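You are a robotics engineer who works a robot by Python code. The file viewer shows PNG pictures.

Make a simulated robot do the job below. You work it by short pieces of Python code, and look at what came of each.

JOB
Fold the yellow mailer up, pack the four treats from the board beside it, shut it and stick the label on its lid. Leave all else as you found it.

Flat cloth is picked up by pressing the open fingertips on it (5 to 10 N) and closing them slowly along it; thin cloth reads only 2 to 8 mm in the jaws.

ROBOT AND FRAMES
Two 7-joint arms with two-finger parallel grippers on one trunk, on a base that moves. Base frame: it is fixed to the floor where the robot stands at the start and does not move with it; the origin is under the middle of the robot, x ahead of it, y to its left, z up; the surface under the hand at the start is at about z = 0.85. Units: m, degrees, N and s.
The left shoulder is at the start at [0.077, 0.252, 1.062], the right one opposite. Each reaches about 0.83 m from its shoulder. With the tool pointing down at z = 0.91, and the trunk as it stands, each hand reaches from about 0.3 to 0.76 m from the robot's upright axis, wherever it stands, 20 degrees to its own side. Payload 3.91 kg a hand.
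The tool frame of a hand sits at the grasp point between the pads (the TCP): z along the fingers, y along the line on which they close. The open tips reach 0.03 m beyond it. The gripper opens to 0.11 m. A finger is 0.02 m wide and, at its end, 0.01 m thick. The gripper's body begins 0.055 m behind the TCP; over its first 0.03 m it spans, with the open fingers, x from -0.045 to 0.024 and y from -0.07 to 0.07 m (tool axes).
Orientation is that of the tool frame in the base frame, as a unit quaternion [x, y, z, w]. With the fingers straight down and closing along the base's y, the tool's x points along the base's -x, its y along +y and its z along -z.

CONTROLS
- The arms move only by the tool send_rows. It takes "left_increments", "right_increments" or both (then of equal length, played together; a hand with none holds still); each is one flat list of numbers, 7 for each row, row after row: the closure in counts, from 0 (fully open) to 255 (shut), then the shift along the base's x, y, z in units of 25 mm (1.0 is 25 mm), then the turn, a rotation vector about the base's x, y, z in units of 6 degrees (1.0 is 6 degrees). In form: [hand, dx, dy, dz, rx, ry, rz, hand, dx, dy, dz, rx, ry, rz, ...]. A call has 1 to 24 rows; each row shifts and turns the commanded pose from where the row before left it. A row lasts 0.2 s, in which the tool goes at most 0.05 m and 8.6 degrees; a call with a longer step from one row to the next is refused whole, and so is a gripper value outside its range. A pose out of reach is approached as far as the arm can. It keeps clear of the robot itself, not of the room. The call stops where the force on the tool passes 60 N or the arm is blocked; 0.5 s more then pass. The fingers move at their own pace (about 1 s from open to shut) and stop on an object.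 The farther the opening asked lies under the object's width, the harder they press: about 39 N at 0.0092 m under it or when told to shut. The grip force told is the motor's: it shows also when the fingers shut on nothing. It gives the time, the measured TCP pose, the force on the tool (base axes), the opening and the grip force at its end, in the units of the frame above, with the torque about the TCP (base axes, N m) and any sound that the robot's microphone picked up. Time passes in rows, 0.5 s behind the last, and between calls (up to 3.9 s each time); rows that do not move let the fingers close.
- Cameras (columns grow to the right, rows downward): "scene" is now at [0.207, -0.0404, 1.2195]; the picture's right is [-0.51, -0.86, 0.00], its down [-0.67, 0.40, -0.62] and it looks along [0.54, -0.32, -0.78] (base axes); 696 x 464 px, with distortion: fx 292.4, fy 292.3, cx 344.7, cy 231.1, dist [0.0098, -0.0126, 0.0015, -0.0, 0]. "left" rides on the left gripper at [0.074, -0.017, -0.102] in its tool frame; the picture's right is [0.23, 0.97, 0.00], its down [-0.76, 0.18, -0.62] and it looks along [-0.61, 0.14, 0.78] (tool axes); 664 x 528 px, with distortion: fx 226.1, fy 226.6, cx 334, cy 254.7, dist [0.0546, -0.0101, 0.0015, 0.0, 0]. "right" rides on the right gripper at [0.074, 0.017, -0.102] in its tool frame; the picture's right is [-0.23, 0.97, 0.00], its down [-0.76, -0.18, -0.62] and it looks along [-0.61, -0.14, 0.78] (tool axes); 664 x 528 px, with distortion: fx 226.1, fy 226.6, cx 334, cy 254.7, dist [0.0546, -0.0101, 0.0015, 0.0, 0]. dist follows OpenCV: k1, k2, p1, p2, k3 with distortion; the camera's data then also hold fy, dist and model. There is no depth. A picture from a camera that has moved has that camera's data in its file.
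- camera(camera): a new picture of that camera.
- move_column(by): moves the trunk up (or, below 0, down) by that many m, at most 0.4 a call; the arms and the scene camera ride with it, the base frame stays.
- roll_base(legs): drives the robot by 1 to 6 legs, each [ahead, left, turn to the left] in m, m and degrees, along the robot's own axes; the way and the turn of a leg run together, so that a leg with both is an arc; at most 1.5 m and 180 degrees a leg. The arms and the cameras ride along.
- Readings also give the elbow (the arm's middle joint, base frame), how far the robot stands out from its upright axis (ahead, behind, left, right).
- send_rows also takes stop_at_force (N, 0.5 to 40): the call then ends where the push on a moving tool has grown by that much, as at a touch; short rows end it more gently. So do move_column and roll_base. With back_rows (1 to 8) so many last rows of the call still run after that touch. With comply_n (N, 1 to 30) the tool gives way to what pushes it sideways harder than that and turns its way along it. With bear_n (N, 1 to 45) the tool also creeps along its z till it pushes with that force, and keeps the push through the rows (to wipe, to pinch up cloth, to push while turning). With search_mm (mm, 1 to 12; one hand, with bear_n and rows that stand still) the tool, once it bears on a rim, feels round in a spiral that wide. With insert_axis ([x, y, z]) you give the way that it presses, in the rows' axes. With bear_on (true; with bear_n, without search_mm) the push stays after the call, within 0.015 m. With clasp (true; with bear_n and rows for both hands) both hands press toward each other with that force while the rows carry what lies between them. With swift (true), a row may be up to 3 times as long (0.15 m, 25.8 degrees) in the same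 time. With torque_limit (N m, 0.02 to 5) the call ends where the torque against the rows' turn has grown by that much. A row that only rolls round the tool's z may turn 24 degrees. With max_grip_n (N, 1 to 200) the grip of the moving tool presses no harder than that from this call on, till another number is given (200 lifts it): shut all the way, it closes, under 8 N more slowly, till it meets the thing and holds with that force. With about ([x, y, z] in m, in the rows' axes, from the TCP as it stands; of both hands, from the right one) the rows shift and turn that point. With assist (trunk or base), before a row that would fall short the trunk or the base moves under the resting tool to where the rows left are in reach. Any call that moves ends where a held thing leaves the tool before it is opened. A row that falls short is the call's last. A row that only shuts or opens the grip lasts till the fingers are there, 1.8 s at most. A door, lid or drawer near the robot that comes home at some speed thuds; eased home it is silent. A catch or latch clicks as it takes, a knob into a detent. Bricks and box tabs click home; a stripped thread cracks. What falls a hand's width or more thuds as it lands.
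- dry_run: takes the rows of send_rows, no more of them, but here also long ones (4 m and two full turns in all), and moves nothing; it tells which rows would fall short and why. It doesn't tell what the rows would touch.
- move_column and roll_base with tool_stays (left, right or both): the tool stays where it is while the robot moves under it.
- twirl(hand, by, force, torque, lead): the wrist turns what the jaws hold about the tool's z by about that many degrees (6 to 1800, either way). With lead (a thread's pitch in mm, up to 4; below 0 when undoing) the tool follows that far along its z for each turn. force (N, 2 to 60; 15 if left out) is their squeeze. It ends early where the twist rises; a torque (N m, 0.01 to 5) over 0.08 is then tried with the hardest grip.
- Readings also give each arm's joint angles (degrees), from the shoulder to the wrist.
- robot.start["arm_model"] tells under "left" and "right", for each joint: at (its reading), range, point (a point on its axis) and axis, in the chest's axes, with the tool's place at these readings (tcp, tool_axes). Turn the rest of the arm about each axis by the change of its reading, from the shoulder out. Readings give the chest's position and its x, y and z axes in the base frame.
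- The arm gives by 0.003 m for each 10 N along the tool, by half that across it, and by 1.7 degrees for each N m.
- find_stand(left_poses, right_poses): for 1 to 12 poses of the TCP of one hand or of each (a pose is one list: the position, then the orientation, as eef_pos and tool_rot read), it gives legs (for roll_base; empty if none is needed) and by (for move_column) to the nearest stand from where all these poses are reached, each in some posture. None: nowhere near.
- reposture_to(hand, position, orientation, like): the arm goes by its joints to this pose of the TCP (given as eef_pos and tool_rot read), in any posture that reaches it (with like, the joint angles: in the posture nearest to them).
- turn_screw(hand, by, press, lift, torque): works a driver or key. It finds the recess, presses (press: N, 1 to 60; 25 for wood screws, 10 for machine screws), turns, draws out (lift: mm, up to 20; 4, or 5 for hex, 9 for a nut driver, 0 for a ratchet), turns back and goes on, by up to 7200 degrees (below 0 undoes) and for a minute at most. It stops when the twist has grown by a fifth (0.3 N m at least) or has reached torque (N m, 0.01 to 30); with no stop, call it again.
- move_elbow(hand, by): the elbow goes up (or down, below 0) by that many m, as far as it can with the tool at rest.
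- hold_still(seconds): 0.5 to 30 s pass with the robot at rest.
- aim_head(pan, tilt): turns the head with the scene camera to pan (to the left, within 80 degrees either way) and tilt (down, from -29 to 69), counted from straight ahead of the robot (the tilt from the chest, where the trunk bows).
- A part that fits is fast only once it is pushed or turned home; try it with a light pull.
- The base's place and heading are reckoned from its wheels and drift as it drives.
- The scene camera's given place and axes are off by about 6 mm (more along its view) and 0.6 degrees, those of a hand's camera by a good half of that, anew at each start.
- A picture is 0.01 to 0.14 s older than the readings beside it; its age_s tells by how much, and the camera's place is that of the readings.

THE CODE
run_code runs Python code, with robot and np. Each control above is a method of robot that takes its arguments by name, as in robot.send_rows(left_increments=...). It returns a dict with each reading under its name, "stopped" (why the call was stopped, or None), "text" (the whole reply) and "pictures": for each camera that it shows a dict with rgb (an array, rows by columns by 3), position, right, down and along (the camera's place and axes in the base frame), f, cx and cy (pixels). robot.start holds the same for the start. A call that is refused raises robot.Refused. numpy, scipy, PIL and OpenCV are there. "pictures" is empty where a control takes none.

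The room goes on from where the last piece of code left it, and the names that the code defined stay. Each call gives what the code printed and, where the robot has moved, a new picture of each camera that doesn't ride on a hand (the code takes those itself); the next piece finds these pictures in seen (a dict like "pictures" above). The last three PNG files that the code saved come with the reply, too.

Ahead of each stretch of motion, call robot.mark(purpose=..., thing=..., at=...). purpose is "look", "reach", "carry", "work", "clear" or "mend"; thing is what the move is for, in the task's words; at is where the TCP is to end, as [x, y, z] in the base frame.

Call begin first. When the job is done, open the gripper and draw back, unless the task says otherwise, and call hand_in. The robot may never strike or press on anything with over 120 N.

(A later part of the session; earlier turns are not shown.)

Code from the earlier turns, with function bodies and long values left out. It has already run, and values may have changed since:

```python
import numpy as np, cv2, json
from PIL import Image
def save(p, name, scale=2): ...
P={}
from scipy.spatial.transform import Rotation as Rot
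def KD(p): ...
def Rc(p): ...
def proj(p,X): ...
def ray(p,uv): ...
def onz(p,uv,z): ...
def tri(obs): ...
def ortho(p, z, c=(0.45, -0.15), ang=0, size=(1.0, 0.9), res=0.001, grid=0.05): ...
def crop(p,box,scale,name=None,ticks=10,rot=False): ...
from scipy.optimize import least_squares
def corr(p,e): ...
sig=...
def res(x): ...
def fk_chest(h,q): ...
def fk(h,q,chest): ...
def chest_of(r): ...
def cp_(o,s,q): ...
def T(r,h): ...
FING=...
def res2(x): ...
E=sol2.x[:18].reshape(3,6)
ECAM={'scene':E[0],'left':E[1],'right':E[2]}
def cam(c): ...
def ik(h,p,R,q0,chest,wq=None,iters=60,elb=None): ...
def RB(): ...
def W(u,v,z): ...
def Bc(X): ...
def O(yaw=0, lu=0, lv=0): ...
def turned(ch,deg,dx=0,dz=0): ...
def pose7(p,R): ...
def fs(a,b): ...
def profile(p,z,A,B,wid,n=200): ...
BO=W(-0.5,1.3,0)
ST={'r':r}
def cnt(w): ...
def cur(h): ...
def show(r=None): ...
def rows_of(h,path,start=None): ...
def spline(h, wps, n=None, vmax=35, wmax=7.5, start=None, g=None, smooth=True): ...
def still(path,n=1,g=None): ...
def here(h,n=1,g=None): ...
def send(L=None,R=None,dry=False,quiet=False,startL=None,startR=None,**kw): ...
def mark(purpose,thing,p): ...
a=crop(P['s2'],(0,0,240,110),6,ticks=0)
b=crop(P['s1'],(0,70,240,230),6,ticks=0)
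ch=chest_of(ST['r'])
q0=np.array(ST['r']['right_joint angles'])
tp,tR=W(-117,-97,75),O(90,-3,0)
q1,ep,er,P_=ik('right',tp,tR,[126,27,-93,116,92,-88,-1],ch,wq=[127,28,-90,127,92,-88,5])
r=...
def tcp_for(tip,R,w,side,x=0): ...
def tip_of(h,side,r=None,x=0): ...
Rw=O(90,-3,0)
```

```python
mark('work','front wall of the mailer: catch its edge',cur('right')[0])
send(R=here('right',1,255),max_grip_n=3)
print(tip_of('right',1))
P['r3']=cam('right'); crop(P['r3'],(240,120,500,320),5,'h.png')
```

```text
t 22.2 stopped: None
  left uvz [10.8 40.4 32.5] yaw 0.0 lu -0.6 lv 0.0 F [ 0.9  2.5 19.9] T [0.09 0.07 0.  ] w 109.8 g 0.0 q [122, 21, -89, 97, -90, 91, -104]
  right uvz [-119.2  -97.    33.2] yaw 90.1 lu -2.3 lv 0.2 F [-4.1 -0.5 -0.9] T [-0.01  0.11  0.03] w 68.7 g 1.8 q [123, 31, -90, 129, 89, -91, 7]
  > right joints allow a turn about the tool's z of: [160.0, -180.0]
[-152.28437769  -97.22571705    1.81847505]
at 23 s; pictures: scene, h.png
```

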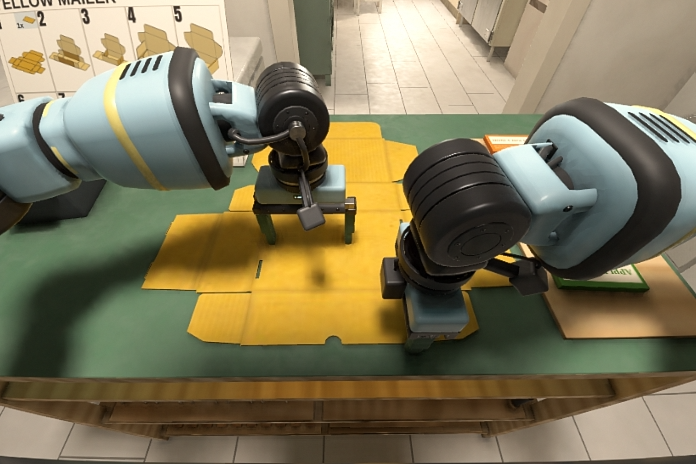

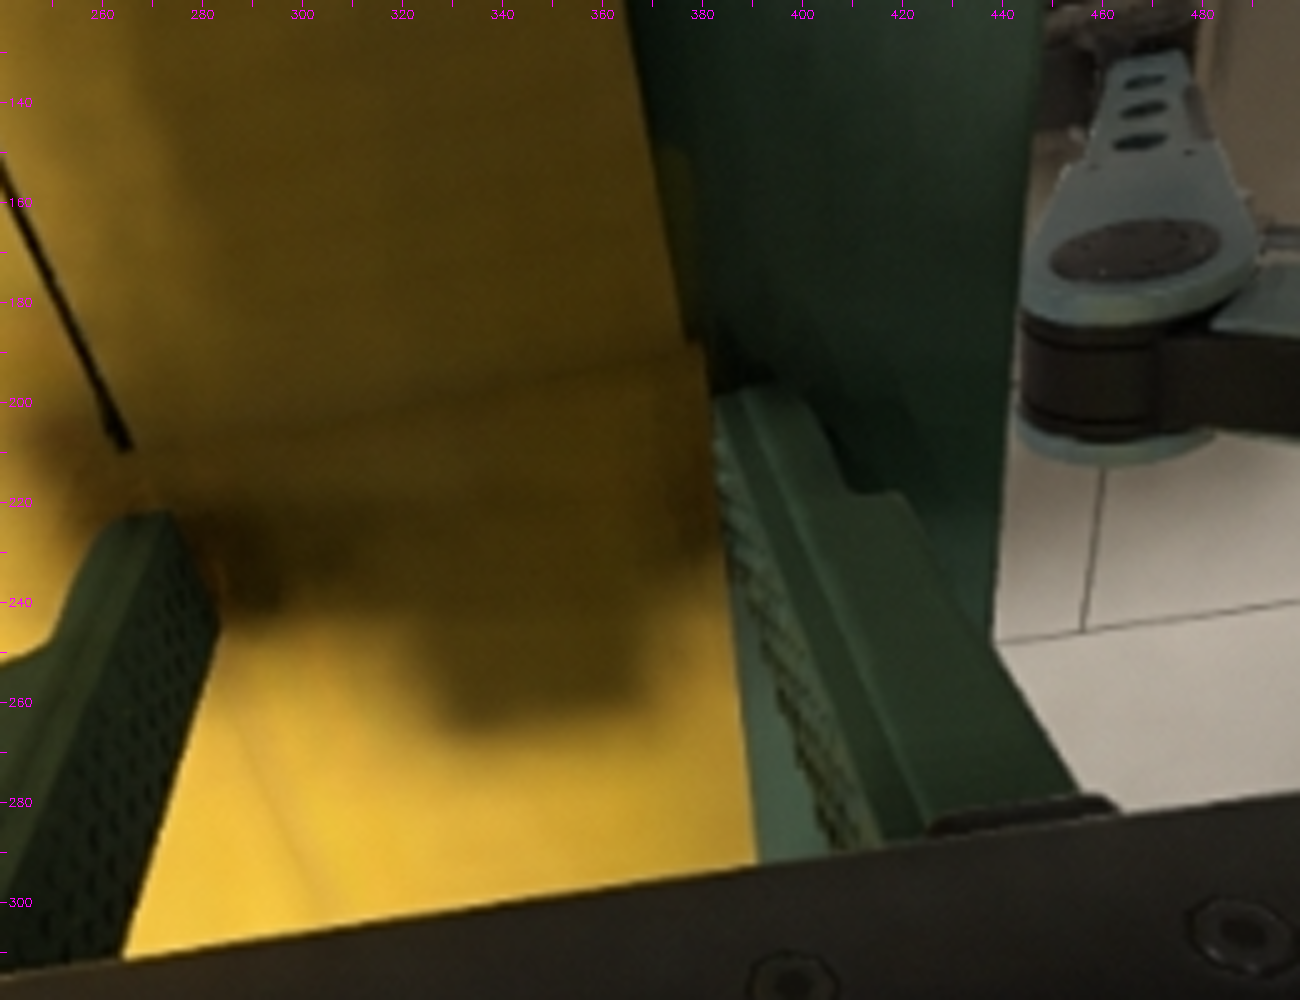

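```python
p0,Rq=cur('right'); rad=75.3
phis=[2,5,9,14,20,26,32,38,44,50,56,60]
Rpath=[(p0+RB()@np.array([rad*(1-np.cos(np.radians(f))),0,rad*np.sin(np.radians(f))])/1000,Rq,255) for f in phis]
mark('work','front wall of the mailer: fold it up',Rpath[-1][0])
send(R=Rpath)
print(tip_of('right',1))
P['r3']=cam('right'); save(P['r3'],'h.png')
```

```text
t 26.4 stopped: None
  left uvz [10.9 40.5 32.5] yaw 0.0 lu -0.5 lv 0.0 F [-0.2  2.2 19.7] T [0.1  0.09 0.02] w 109.8 g 0.1 q [122, 21, -89, 97, -90, 91, -104]
  right uvz [-80.  -98.   98.3] yaw 90.1 lu -3.0 lv -0.0 F [1.  0.2 0.3] T [0.01 0.01 0.02] w 37.3 g 0.2 q [129, 30, -84, 120, 97, -96, 0]
  > right joints allow a turn about the tool's z of: [170.0, -170.0]
[-97.09993742 -98.01264757  67.37785054]
at 27 s; pictures: scene, h.png
```

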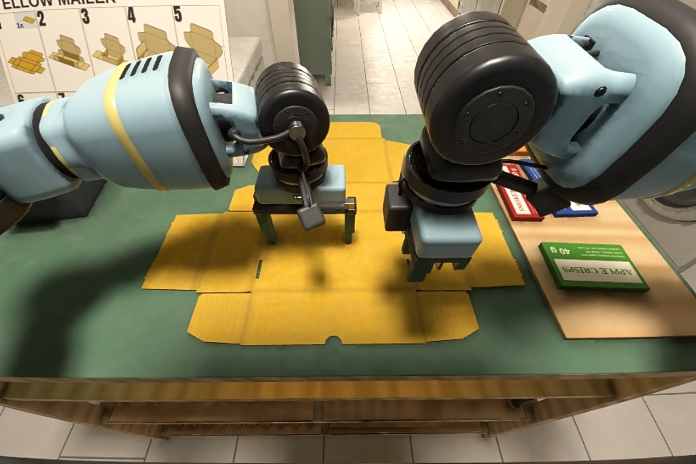

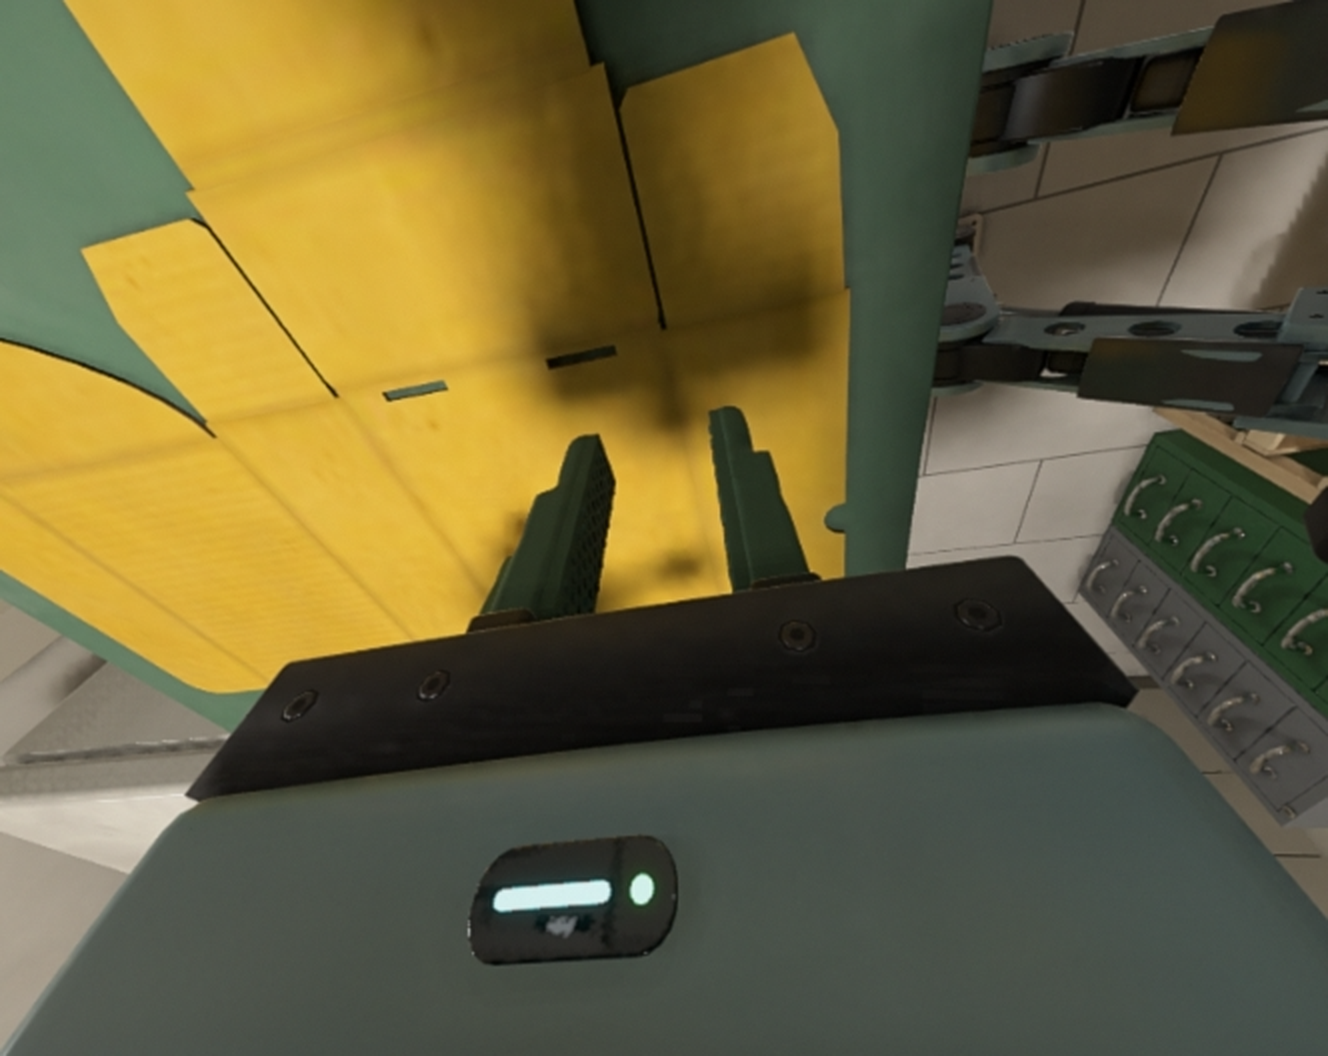

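```python
Rw=O(90,-2.8,0)
mark('mend','front wall of the mailer: catch its edge again',tcp_for((-155,-95,0),Rw,90,1))
send(R=spline('right',[(tcp_for((-156,-95,6),Rw,90,1),Rw,cnt(90))],n=5),max_grip_n=200,quiet=True)
print(tip_of('right',1))
send(R=spline('right',[(tcp_for((-155.5,-95,-4),Rw,90,1),Rw)],n=7,smooth=False),stop_at_force=2.5,quiet=True)
print(tip_of('right',1),ST['r']['stopped'])
p,Rq=cur('right')
send(R=[(p-[0,0,0.001],Rq,255),(p-[0,0,0.0018],Rq,255)]+[(p-[0,0,0.0018],Rq,255)]*4,max_grip_n=4)
print(tip_of('right',1))
P['r3']=cam('right'); crop(P['r3'],(240,120,500,320),5,'h.png')
```

```text
[-155.62701864  -94.74258598    6.0991926 ]
[-156.18833705  -95.72824636    0.71240873] stopped in row 6 (right hand): the force on the tool changed by as much as was asked; the commanded pose now lies on the row's line, as far along as the tool got
t 32.0 stopped: None
  left uvz [10.8 40.4 32.5] yaw 0.0 lu -0.6 lv 0.0 F [ 0.3  1.9 19.5] T [0.09 0.04 0.03] w 109.8 g 0.0 q [123, 21, -89, 97, -90, 91, -103]
  right uvz [-115.3  -94.5   31.8] yaw 90.4 lu -2.1 lv 0.0 F [-6.5 -0.9  4.5] T [-0.01  0.35  0.01] w 76.4 g 3.1 q [123, 30, -89, 127, 90, -91, 6]
  > right joints allow a turn about the tool's z of: [160.0, -170.0]
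[-152.41138907  -94.83779645    0.44207623]
at 33 s; pictures: scene, h.png
```

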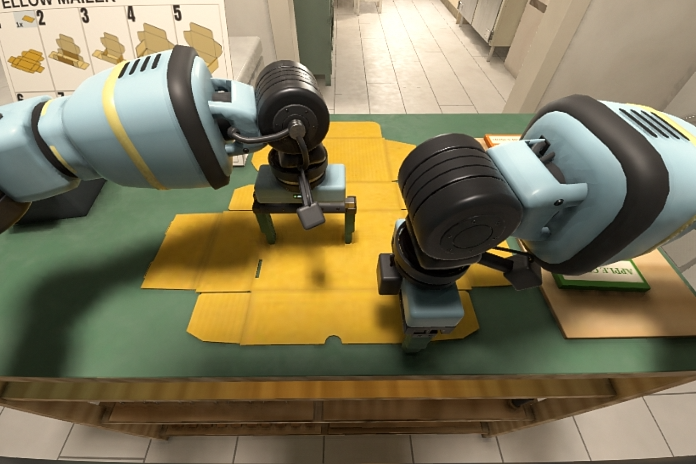

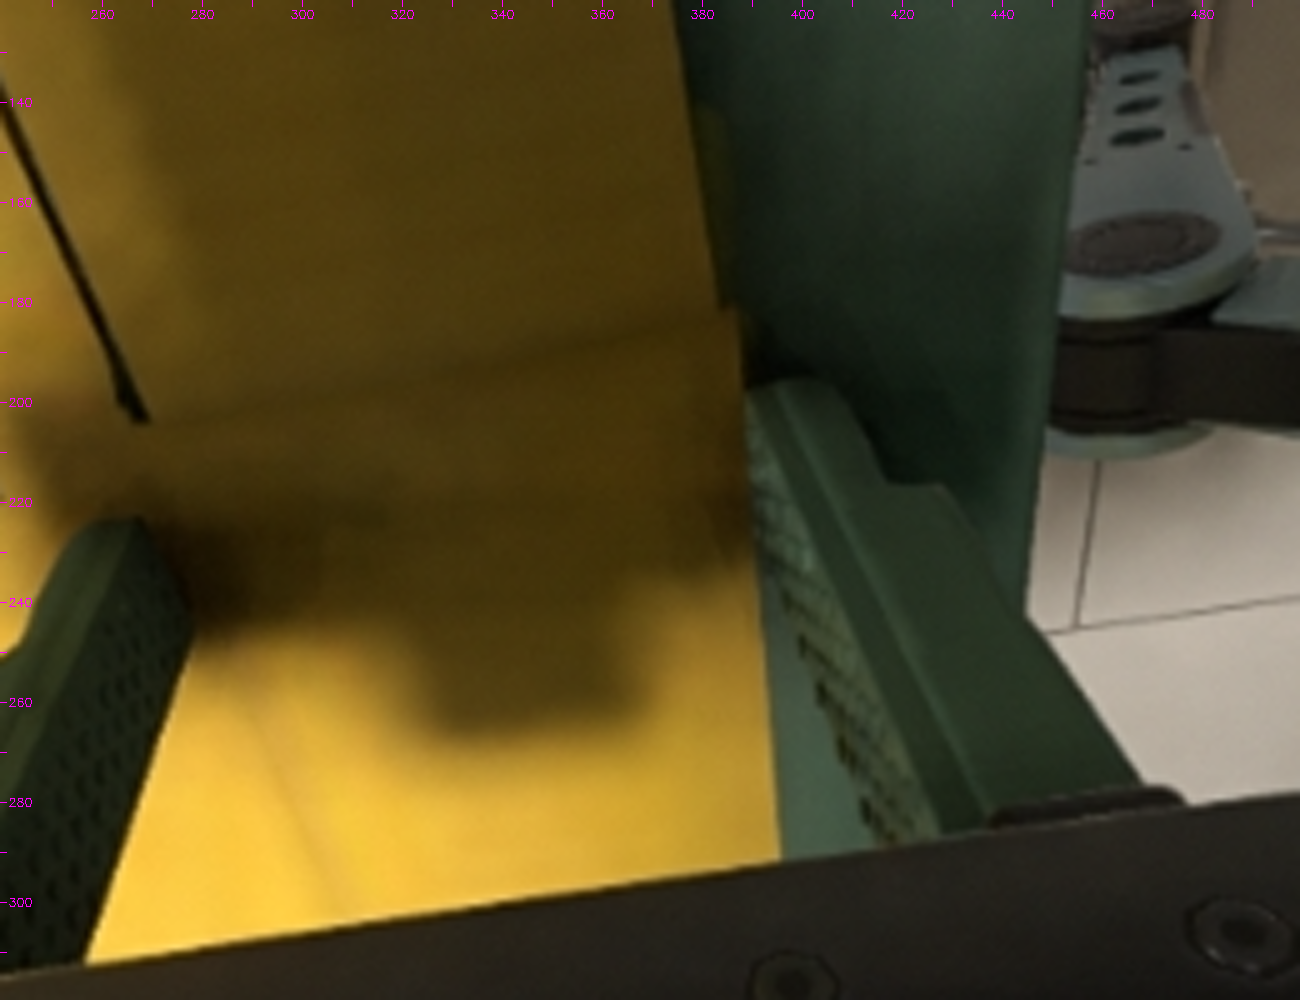

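```python
p0,Rq=cur('right')
def arc(f,rad,dirn=(1,0)): 
    a=rad*(1-np.cos(np.radians(f))); return RB()@np.array([a*dirn[0],a*dirn[1],rad*np.sin(np.radians(f))])/1000
phis=[2,5,9,13,17,21,26]
Rpath=[(p0+arc(f,rad)+np.array([0,0,0.0015]),Rq,255) for f in phis]
mark('work','front wall of the mailer: fold it up',Rpath[-1][0])
send(R=Rpath)
print(tip_of('right',1))
P['r3']=cam('right'); save(P['r3'],'h.png')
```

```text
t 35.1 stopped: None
  left uvz [11.3 40.4 32.5] yaw 0.2 lu -0.6 lv 0.0 F [ 0.5  2.4 20.2] T [0.11 0.11 0.06] w 109.8 g 0.0 q [123, 21, -89, 97, -90, 91, -103]
  right uvz [-103.2  -95.2   64.7] yaw 90.1 lu -2.4 lv -0.1 F [-0.3  0.2  0.6] T [-0.01  0.04 -0.02] w 59.2 g 0.0 q [126, 30, -86, 125, 94, -93, 4]
  > right joints allow a turn about the tool's z of: [170.0, -170.0]
[-131.53372572  -95.17930576   33.46207279]
at 36 s; pictures: scene, h.png
```

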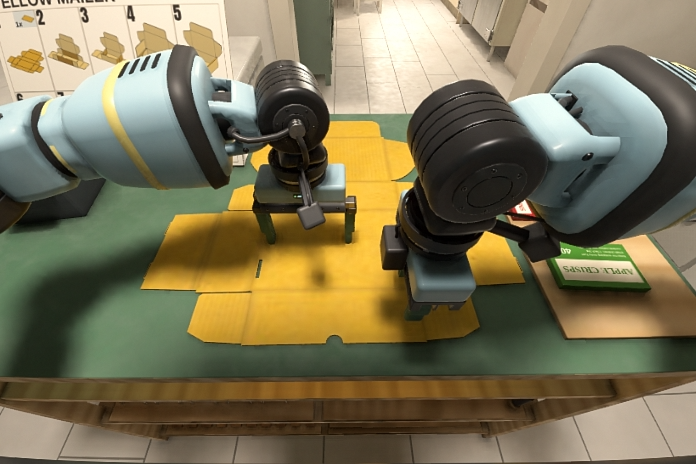

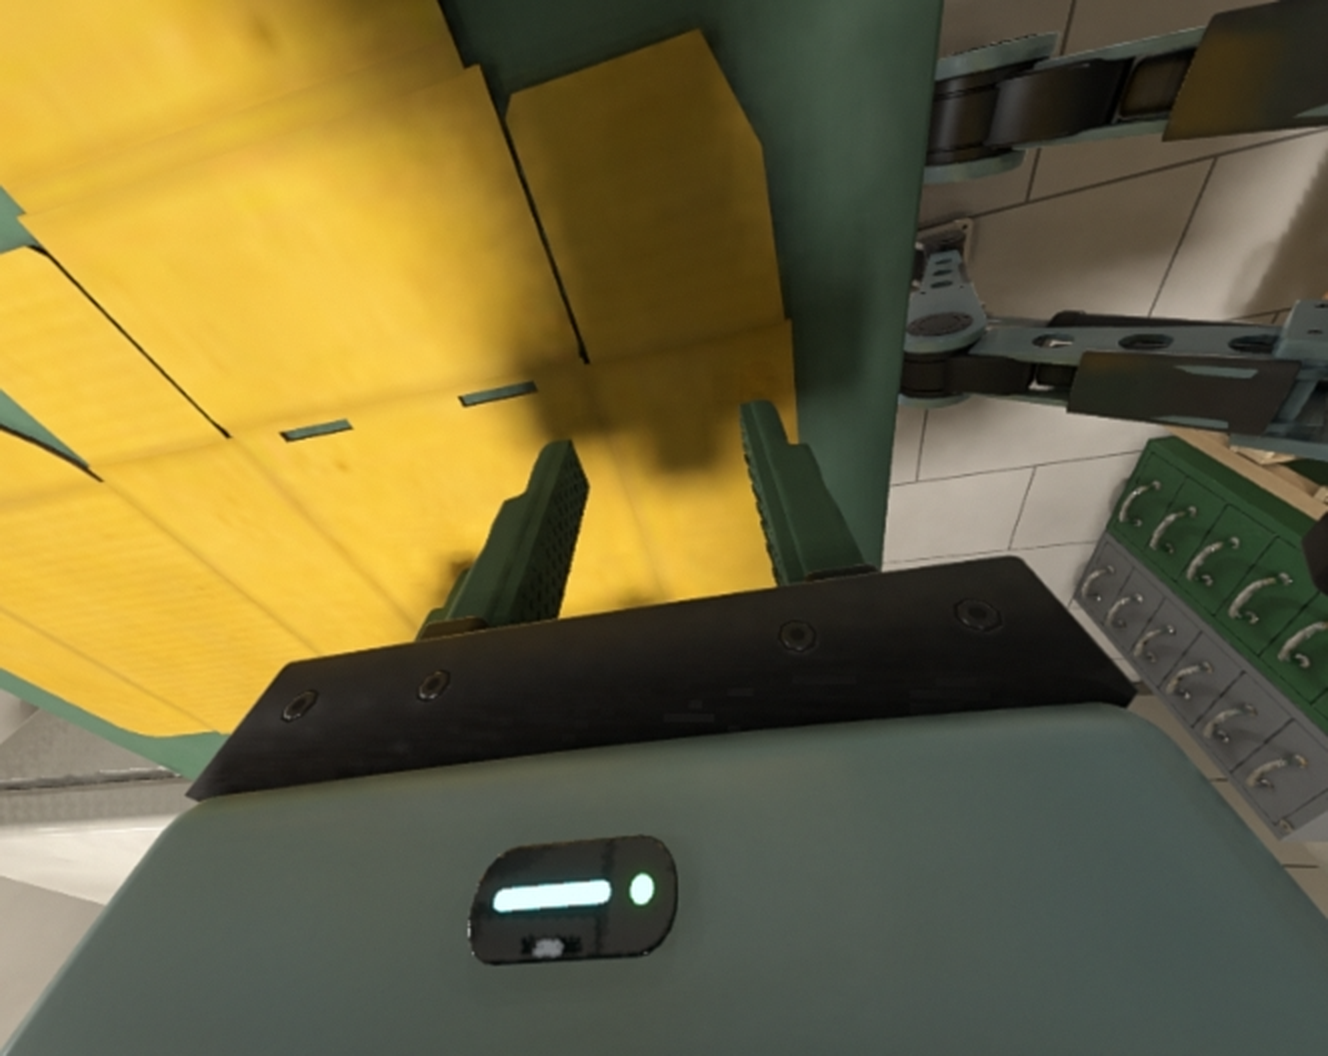

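```python
TH=2.4
def Hinge(pt,ax,deg):
    M=np.eye(4); R=Rot.from_rotvec(np.array(ax,float)*np.radians(deg)).as_matrix(); M[:3,:3]=R; pt=np.array(pt,float); M[:3,3]=pt-R@pt; return M
A0=dict(F=0,B=0,FL=0,FR=0,BL=0,BR=0,oL=0,sL=0,iL=0,oR=0,sR=0,iR=0,lid=0,wL=0,wR=0,tuck=0,du=0,dv=0,dyaw=0)
HZ=1.2
def panels(A):
    M0=Hinge((0,0,0),(0,0,1),A['dyaw']); M0[:2,3]=A['du'],A['dv']
    out={}
    def add(n,M,poly,z=TH): out[n]=(M,(M@np.c_[np.array(poly,float),np.full(len(poly),z),np.ones(len(poly))].T).T[:,:3])
    add('base',M0,[(-76.7,-118),(76.7,-118),(76.7,118),(-76.7,118)])
    for i,(a,b) in enumerate([(40.7,112.4),(-40.7,112.4),(40.7,-112.4),(-40.7,-112.4)]): add('slot%d'%i,M0,[(a-15.5,b-2.3),(a+15.5,b-2.3),(a+15.5,b+2.3),(a-15.5,b+2.3)])
    MF=M0@Hinge((-76.7,0,HZ),(0,1,0),A['F']); MB=M0@Hinge((76.7,0,HZ),(0,-1,0),A['B'])
    add('F',MF,[(-76.7,-115.5),(-151.6,-115.5),(-151.6,-11),(-144,-8),(-141,0),(-144,8),(-151.6,11),(-151.6,115.5),(-76.7,115.5)])
    add('B',MB,[(76.7,-115.5),(151.5,-115.5),(151.5,115.5),(76.7,115.5)])
    Ml=MB@Hinge((151.5,0,HZ),(0,-1,0),A['lid']); add('lid',Ml,[(151.5,-106.5),(301,-106.5),(301,106.5),(151.5,106.5)])
    add('tuck',Ml@Hinge((301,0,HZ),(0,-1,0),A['tuck']),[(301,-103),(355,-102),(365,-98),(370,-87),(370,87),(365,98),(355,102),(301,103)])
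    for s,n in((1,'L'),(-1,'R')):
        for e,M,k in((-1,MF,'F'),(1,MB,'B')):
            add(k+n,M@Hinge((0,115*s,HZ),(s,0,0),A[k+n]),[(e*79.5,s*115),(e*80,s*185),(e*83,s*188),(e*133.8,s*188),(e*146.7,s*163),(e*150,s*115)])
        Mo=M0@Hinge((0,118*s,HZ),(s,0,0),A['o'+n]); add('o'+n,Mo,[(-77.8,s*118),(-77.8,s*193.5),(77.8,s*193.5),(77.8,s*118)])
        Ms=Mo@Hinge((0,193.3*s,HZ),(s,0,0),A['s'+n]); add('s'+n,Ms,[(-73.5,s*193.3),(-73.5,s*200),(73.5,s*200),(73.5,s*193.3)])
        add('i'+n,Ms@Hinge((0,200*s,HZ),(s,0,0),A['i'+n]),[(-73.5,s*200),(-71,s*273.7),(-55,s*273.7),(-54,s*276),(-27,s*276),(-26,s*273.7),(26,s*273.7),(27,s*276),(54,s*276),(55,s*273.7),(71,s*273.7),(73.5,s*200)])
        add('w'+n,Ml@Hinge((0,106.5*s,HZ),(s,0,0),A['w'+n]),[(154,s*106.5),(157,s*122),(166,s*138),(180,s*151),(198,s*163),(219,s*173.7),(272,s*173.7),(296,s*106.5)])
    return out
def overlay(p,A,box=None,scale=3,name=None,only=None,extra=None):
    H_,W_=p['rgb'].shape[:2]; box=box or (0,0,W_,H_); im=crop(p,box,scale).copy()
    polys=[v[1] for k,v in panels(A).items() if only is None or k in only]+(extra or [])
    for poly in polys:
        Q=np.vstack([np.linspace(poly[i],poly[(i+1)%len(poly)],8) for i in range(len(poly))])
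        uv=proj(p,np.array([W(*q) for q in Q])); ok=uv[:,0]>-5000
        uv=((uv-np.array(box[:2])+0.5)*scale*16-8).astype(np.int32)
        for i in range(len(uv)-1):
            if ok[i] and ok[i+1]: cv2.line(im,tuple(map(int,uv[i])),tuple(map(int,uv[i+1])),(255,0,60),1,cv2.LINE_AA,4)
    if name: Image.fromarray(im).save(name)
    return im
def yellow(p):
    c=p['rgb'].astype(np.float32)+1; return (c[...,0]-c[...,2])/(c[...,0]+c[...,2])
def fit_edges(ps,A,keys,use,rng=5,iters=3):
    # snap model outlines to yellow/non-yellow edges
    A=dict(A)
    def samp(A):
        pn=panels(A); Q=[];D=[]
        for k in use:
            poly=pn[k][1]
            for i in range(len(poly)):
                a,b=poly[i],poly[(i+1)%len(poly)]; n=int(np.linalg.norm(b-a)//6)
                for t in (np.arange(n)+.5)/max(n,1): Q.append(a+t*(b-a)); D.append((b-a)/np.linalg.norm(b-a))
        return np.array(Q),np.array(D)
    def Wn(Q): return BO+Q@RB().T/1000
    pn=panels(A); cnts={k:[int(np.linalg.norm(pn[k][1][(i+1)%len(pn[k][1])]-pn[k][1][i])//6) for i in range(len(pn[k][1]))] for k in use}
    def samp(A):
        pn=panels(A); Q=[];D=[]
        for k in use:
            poly=pn[k][1]
            for i,n in enumerate(cnts[k]):
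                a,b=poly[i],poly[(i+1)%len(poly)]
                for t in (np.arange(n)+.5)/max(n,1): Q.append(a+t*(b-a)); D.append((b-a)/np.linalg.norm(b-a))
        return np.array(Q),np.array(D)
    for it in range(iters):
        Q,D=samp(A); obs=[]
        for p in ps:
            Y=yellow(p); uv=proj(p,Wn(Q)); d=proj(p,Wn(Q+D))-uv; nn=np.c_[-d[:,1],d[:,0]]; nn/=np.linalg.norm(nn,axis=1,keepdims=True)+1e-9
            s=np.arange(-rng,rng+.01,.25); G=(uv[:,None]+s[None,:,None]*nn[:,None]).astype(np.float32)
            pr=cv2.remap(Y,G[...,0],G[...,1],cv2.INTER_LINEAR,borderValue=np.nan)
            rgb=cv2.remap(p['rgb'].astype(np.float32),G[...,0],G[...,1],cv2.INTER_LINEAR)
            a,b=pr[:,:3].mean(1),pr[:,-3:].mean(1); ok=((a>0.4)&(b<0.15))|((b>0.4)&(a<0.15))
            ch_=rgb[...,0]; g=np.abs(np.gradient(ch_,axis=1)); g=np.maximum(g-0.4*g.max(1,keepdims=True),0); off=(g*s).sum(1)/(g.sum(1)+1e-9)
            obs.append((p,ok,uv+off[:,None]*nn,nn))
        def f(x):
            B=dict(A); B.update(zip(keys,x)); Q,_=samp(B)
            return np.concatenate([((proj(p,Wn(Q[ok]))-t[ok])*nn[ok]).sum(1) for p,ok,t,nn in obs]+[(x-np.array([A[k] for k in keys]))*0.02])
        s_=least_squares(f,np.array([A[k] for k in keys],float),loss='cauchy',f_scale=0.5); A.update(zip(keys,s_.x))
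    print({k:round(float(A[k]),2) for k in keys},'n',len(s_.fun),'med',np.round(np.median(np.abs(s_.fun)),2))
    return A
flat=['F','FL','FR','BL','BR','iL','iR','wL','wR']
P['s3']=cam('scene')
for nm in ['s1','s2','s3','r2','r3']: print(nm,end=' '); A=fit_edges([P[nm]],A0,['du','dv','dyaw'],flat)
overlay(P['s3'],A,(120,100,560,380),3,'o1.png');
```

```text
s1 {'du': -0.7, 'dv': 1.82, 'dyaw': 0.06} n 261 med 0.33
s2 {'du': -0.64, 'dv': 1.77, 'dyaw': 0.05} n 243 med 0.3
s3 {'du': 0.55, 'dv': 0.22, 'dyaw': 0.68} n 213 med 0.27
r2 {'du': -1.2, 'dv': 4.09, 'dyaw': -0.16} n 50 med 0.16
r3 {'du': 1.01, 'dv': 4.17, 'dyaw': 0.43} n 25 med 0.23
at 38 s; pictures: o1.png
```

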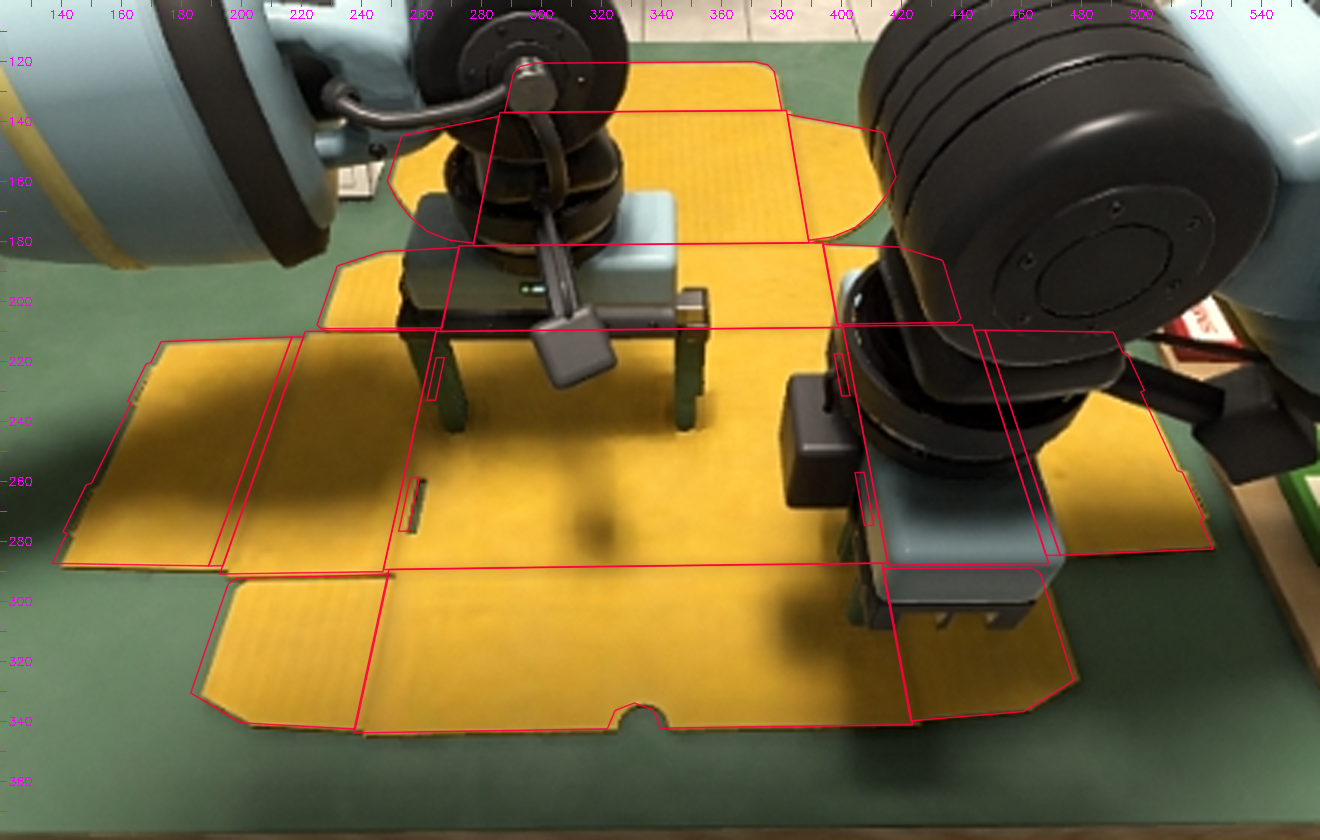

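```python
def uncorr(p,e):
    q=dict(p); R1=Rc(p); R0=Rot.from_rotvec(e[3:6]).as_matrix().T@R1
    q['position']=np.array(p['position'])-e[:3]@R0; q['right'],q['down'],q['along']=R0; return q
RAW={k:P[k] for k in ['scene','card','left','right']}
cn={'s':'scene','l':'left','r':'right'}
for k in ['s1','l1','r1','l2','r2','s2']: RAW[k]=uncorr(P[k],ECAM[cn[k[0]]])
ci={'scene':0,'card':0,'left':1,'right':2,'s1':0,'s2':0,'l1':1,'l2':1,'r1':2,'r2':2}
def outline(A,use):
    pn=panels(A); Q=[];D=[]
    for k in use:
        poly=pn[k][1]
        for i in range(len(poly)):
            a,b=poly[i],poly[(i+1)%len(poly)]; n=int(np.linalg.norm(b-a)//6+1e-6)
            for t in (np.arange(n)+.5)/max(n,1): Q.append(a+t*(b-a)); D.append((b-a)/np.linalg.norm(b-a))
    return np.array(Q),np.array(D)
def Wn(Q): return BO+np.array(Q)@RB().T/1000
def snap(p,Q,D,rng=5):
    Y=yellow(p); uv=proj(p,Wn(Q)); d=proj(p,Wn(Q+D))-uv; nn=np.c_[-d[:,1],d[:,0]]; nn/=np.linalg.norm(nn,axis=1,keepdims=True)+1e-9
    s=np.arange(-rng,rng+.01,.25); G=(uv[:,None]+s[None,:,None]*nn[:,None]).astype(np.float32)
    pr=cv2.remap(Y,G[...,0],G[...,1],cv2.INTER_LINEAR,borderValue=np.nan)
    rgb=cv2.remap(p['rgb'].astype(np.float32),G[...,0],G[...,1],cv2.INTER_LINEAR)
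    a,b=pr[:,:3].mean(1),pr[:,-3:].mean(1); ok=((a>0.4)&(b<0.15))|((b>0.4)&(a<0.15))
    ok&=np.minimum(rgb[:,0,1],rgb[:,-1,1])>0.42*np.maximum(rgb[:,0,1],rgb[:,-1,1])
    g=np.abs(np.gradient(rgb[...,0],axis=1)); g=np.maximum(g-0.4*g.max(1,keepdims=True),0); off=(g*s).sum(1)/(g.sum(1)+1e-9)
    return ok,uv+off[:,None]*nn,nn
Q0,D0=outline(A0,['F','FL','FR','BL','BR','iL','iR'])
def place(Q,x,sc=1): 
    R=Rot.from_euler('z',x[2],degrees=True).as_matrix(); return (Q*[sc,sc,1])@R.T+[x[0],x[1],0]
x=np.r_[E.ravel(),0.5,-1.3,-0.2,0,0,0,1.0]
for it in range(3):
    obs=[]
    for k in RAW:
        g=x[18:21] if k in P and k in('scene','card','left','right') else x[21:24]
        p=corr(RAW[k],x[:18].reshape(3,6)[ci[k]]); obs.append((k,)+snap(p,place(Q0,g,x[24]),D0))
    def f(x):
        Ee=x[:18].reshape(3,6); rr=[(Ee/sig).ravel(),[(x[24]-1)/0.01]]
        for k,ok,t,nn in obs:
            g=x[18:21] if k in('scene','card','left','right') else x[21:24]
            rr.append(((proj(corr(RAW[k],Ee[ci[k]]),Wn(place(Q0[ok],g,x[24])))-t[ok])*nn[ok]).sum(1)/1.0)
        for c,h,pt,uv in FING:
            p,R=T(robot.start,h); pt=np.array(pt)/1000.; pt[0]*=0.94
            rr.append((proj(corr(RAW[c],Ee[ci[c]]),p+R@pt)[0]-uv)/0.7)
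        return np.concatenate(rr)
    s_=least_squares(f,x,loss='soft_l1',x_scale=np.r_[sig.ravel(),1,1,.2,1,1,.2,.01]); x=s_.x
Ee=x[:18].reshape(3,6); print(np.round(Ee[:,:3]*1000,1),np.round(np.degrees(Ee[:,3:]),2),np.round(x[18:],3))
i=19
for k,ok,t,nn in obs: print(k,ok.sum(),np.round(np.median(np.abs(s_.fun[i:i+ok.sum()])),2),end='; '); i+=ok.sum()
print(np.round(s_.fun[i:]*.7,1))
ECAM={'scene':Ee[0],'left':Ee[1],'right':Ee[2]}
P['s3']=cam('scene'); P['r3']=cam('right'); P['l3']=cam('left')
for nm in ['s3','r3','l3']: A=fit_edges([P[nm]],A0,['du','dv','dyaw'],flat)
A=fit_edges([P['s3'],P['r3'],P['l3']],A0,['du','dv','dyaw'],flat)
A_=fit_edges([P['s3'],P['r3'],P['l3']],A,['F'],['F','FL','FR'])
overlay(P['s3'],A,(120,100,560,380),3,'o1.png');
```

```text
[[ 4.8  3.2 -2.3]
 [ 0.2 -1.4  3.1]
 [ 2.5 -0.4  2.6]] [[ 0.61 -0.19 -0.06]
 [ 0.27  0.3   0.2 ]
 [-0.4   0.07  0.32]] [-1.333 -2.256 -0.302 -1.258 -0.202 -0.023  0.997]
scene 193 0.14; card 112 0.21; left 106 0.36; right 186 0.23; s1 199 0.15; l1 160 0.54; r1 88 0.6; l2 43 0.75; r2 27 0.67; s2 195 0.14; [ 1.4  1.   1.5  1.5 -3.   0.3 -2.4 -0.2  2.8  0.   2.4 -0.  -0.1  1.1 -0.3  1.6  0.1 -0.   0.3  0.3 -1.7 -0.3 -1.2 -0.1 -1.1 -0.4]
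{'du': 0.09, 'dv': -0.49, 'dyaw': 0.58} n 207 med 0.21
{'du': 1.57, 'dv': 2.9, 'dyaw': 0.57} n 41 med 0.18
{'du': 0.5, 'dv': 0.23, 'dyaw': 0.45} n 36 med 0.19
{'du': 0.54, 'dv': -0.28, 'dyaw': 0.56} n 289 med 0.43
{'F': -1.11} n 121 med 0.28
at 39 s; pictures: o1.png
```

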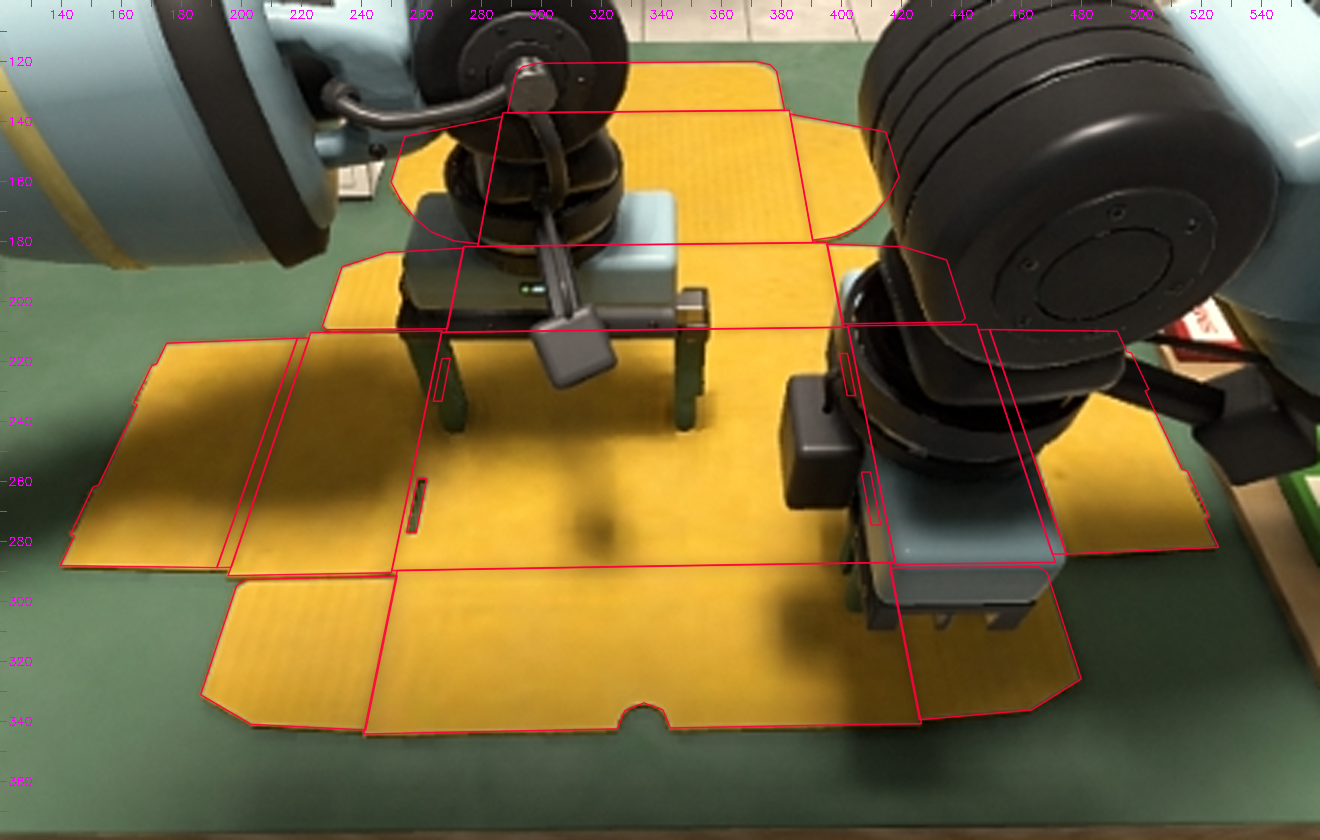

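```python
mark('work','yellow mailer: hold its bottom down',cur('left')[0])
send(L=here('left',3),bear_n=32,bear_on=True,quiet=True)
Rw=O(90.5,-3.6,0); w=76
mark('mend','front wall of the mailer: catch its edge again',tcp_for((-152,-72,0),Rw,w,1))
send(R=spline('right',[(tcp_for((-153,-72,5),Rw,w,1),Rw,cnt(w))],n=4),max_grip_n=200,quiet=True)
print(tip_of('right',1))
send(R=spline('right',[(tcp_for((-152.5,-72,-4),Rw,w,1),Rw)],n=6,smooth=False),stop_at_force=2.5,quiet=True)
print(tip_of('right',1),ST['r']['stopped'])
p,Rq=cur('right')
send(R=[(p-[0,0,0.001],Rq,255),(p-[0,0,0.002],Rq,255)]+[(p-[0,0,0.0025],Rq,255)]*5,max_grip_n=6)
print(tip_of('right',1))
pa=cam('right')
p,Rq=cur('right')
mark('work','front wall of the mailer: fold it up',p+[0,0,0.005])
send(R=[(p+[0,0,0.0065],Rq,255)])
print(tip_of('right',1))
pb=cam('right'); P['s4']=cam('scene')
Image.fromarray(np.hstack([crop(pa,(300,120,460,320),5),crop(pb,(300,120,460,320),5)])).save('h.png')
```

```text
[-153.12487541  -72.38573215    5.72818754]
[-152.4742904   -71.64012045   -0.46699796] stopped in row 5 (right hand): the force on the tool changed by as much as was asked; the commanded pose now lies on the row's line, as far along as the tool got
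t 43.7 stopped: None
  left uvz [11.1 40.3 32.5] yaw 0.2 lu -0.9 lv -0.1 F [ 1.8  2.9 30.7] T [0.21 0.1  0.06] w 109.8 g 0.0 q [122, 21, -89, 97, -90, 91, -103]
  right uvz [-120.2  -71.2   32.6] yaw 90.7 lu -2.7 lv 0.1 F [-8.7 -1.3  5.6] T [-0.01  0.46  0.02] w 63.3 g 4.7 q [122, 26, -89, 126, 89, -92, 9]
  > right joints allow a turn about the tool's z of: [160.0, -180.0]
[-150.41020141  -71.60127001    1.12558285]
t 45.1 stopped: None
  left uvz [11.1 40.3 32.5] yaw 0.3 lu -0.7 lv -0.0 F [ 2.1  3.5 30.7] T [0.15 0.1  0.02] w 109.8 g 0.0 q [122, 21, -89, 97, -90, 91, -103]
  right uvz [-121.8  -71.1   34.8] yaw 90.9 lu -2.8 lv 0.1 F [-7.2  1.  -0.9] T [-0.04  0.19  0.02] w 62.8 g 3.7 q [123, 26, -88, 126, 89, -92, 9]
  > right joints allow a turn about the tool's z of: [160.0, -180.0]
[-151.62826838  -71.69190535    3.28941082]
at 46 s; pictures: scene, h.png
```

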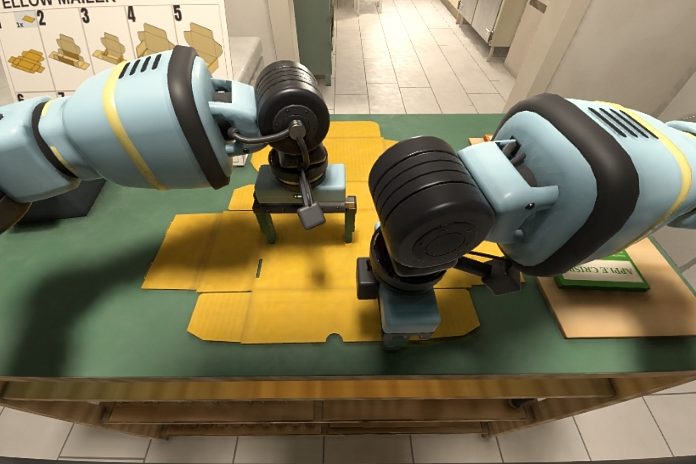

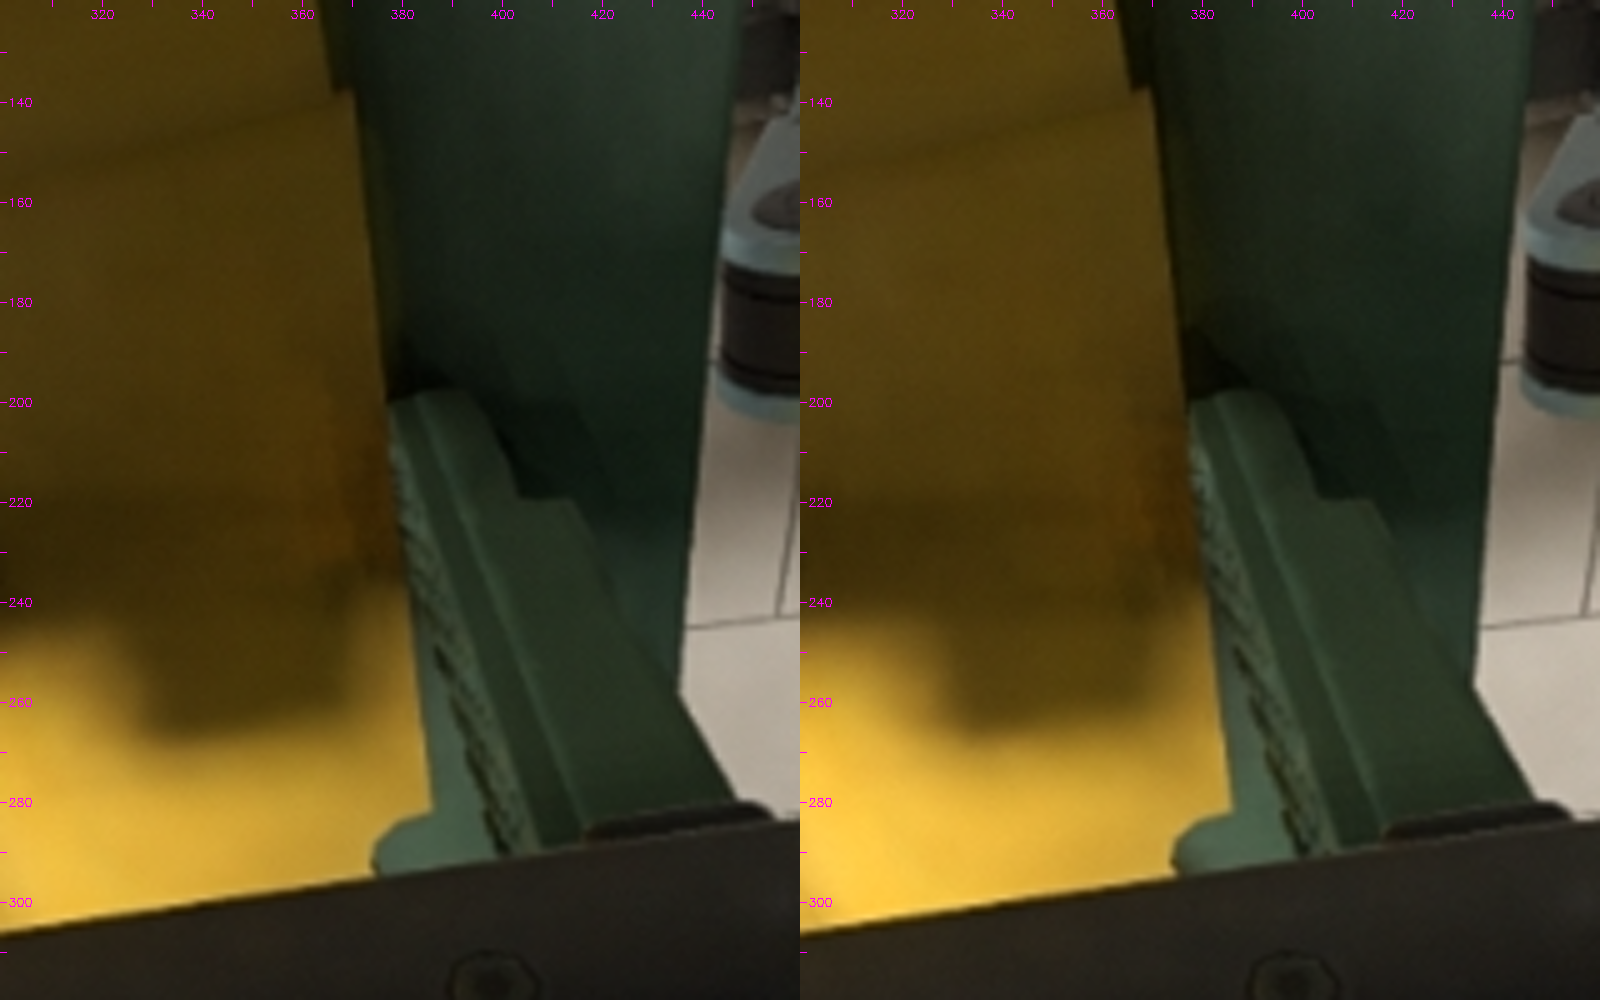

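```python
def FB(h): return np.array(ST['r'][h+'_ft_force'])@RB()
f0=2.3; ims=[]
for f in [5.5,9,14]:
    p,Rq=cur('right')
    q=p+arc(f,75)-arc(f0,75)+RB()@np.array([0.0004,0,0]); f0=f
    send(R=[(q,Rq,255)]*3,quiet=True)
    print(f,np.round(tip_of('right',1),1),np.round(FB('right'),2),np.round(np.array(ST['r']['right_ft_torque'])@RB(),2),ST['r']['right_grip_width'],ST['r']['right_grasp_force'],np.round(FB('left'),1))
    ims.append(crop(cam('right'),(320,120,440,320),4))
    if FB('right')[0]>-3: break
Image.fromarray(np.hstack(ims)).save('h.png')
```

```text
5.5 [-150.8  -71.9    7.3] [-8.92 -2.13 -1.7 ] [-0.04  0.3   0.05] 0.0632 4.9 [ 2.6  3.6 30.7]
9 [-149.4  -71.    11.6] [-10.34  -2.02  -1.1 ] [-0.05  0.28  0.06] 0.0629 5.1 [ 3.6  2.8 31.6]
14 [-134.8  -70.2   19.1] [-0.46 -0.49  0.4 ] [ 0.03  0.   -0.01] 0.0467 0.0 [ 0.9  3.9 31.1]
at 54 s; pictures: scene, h.png
```

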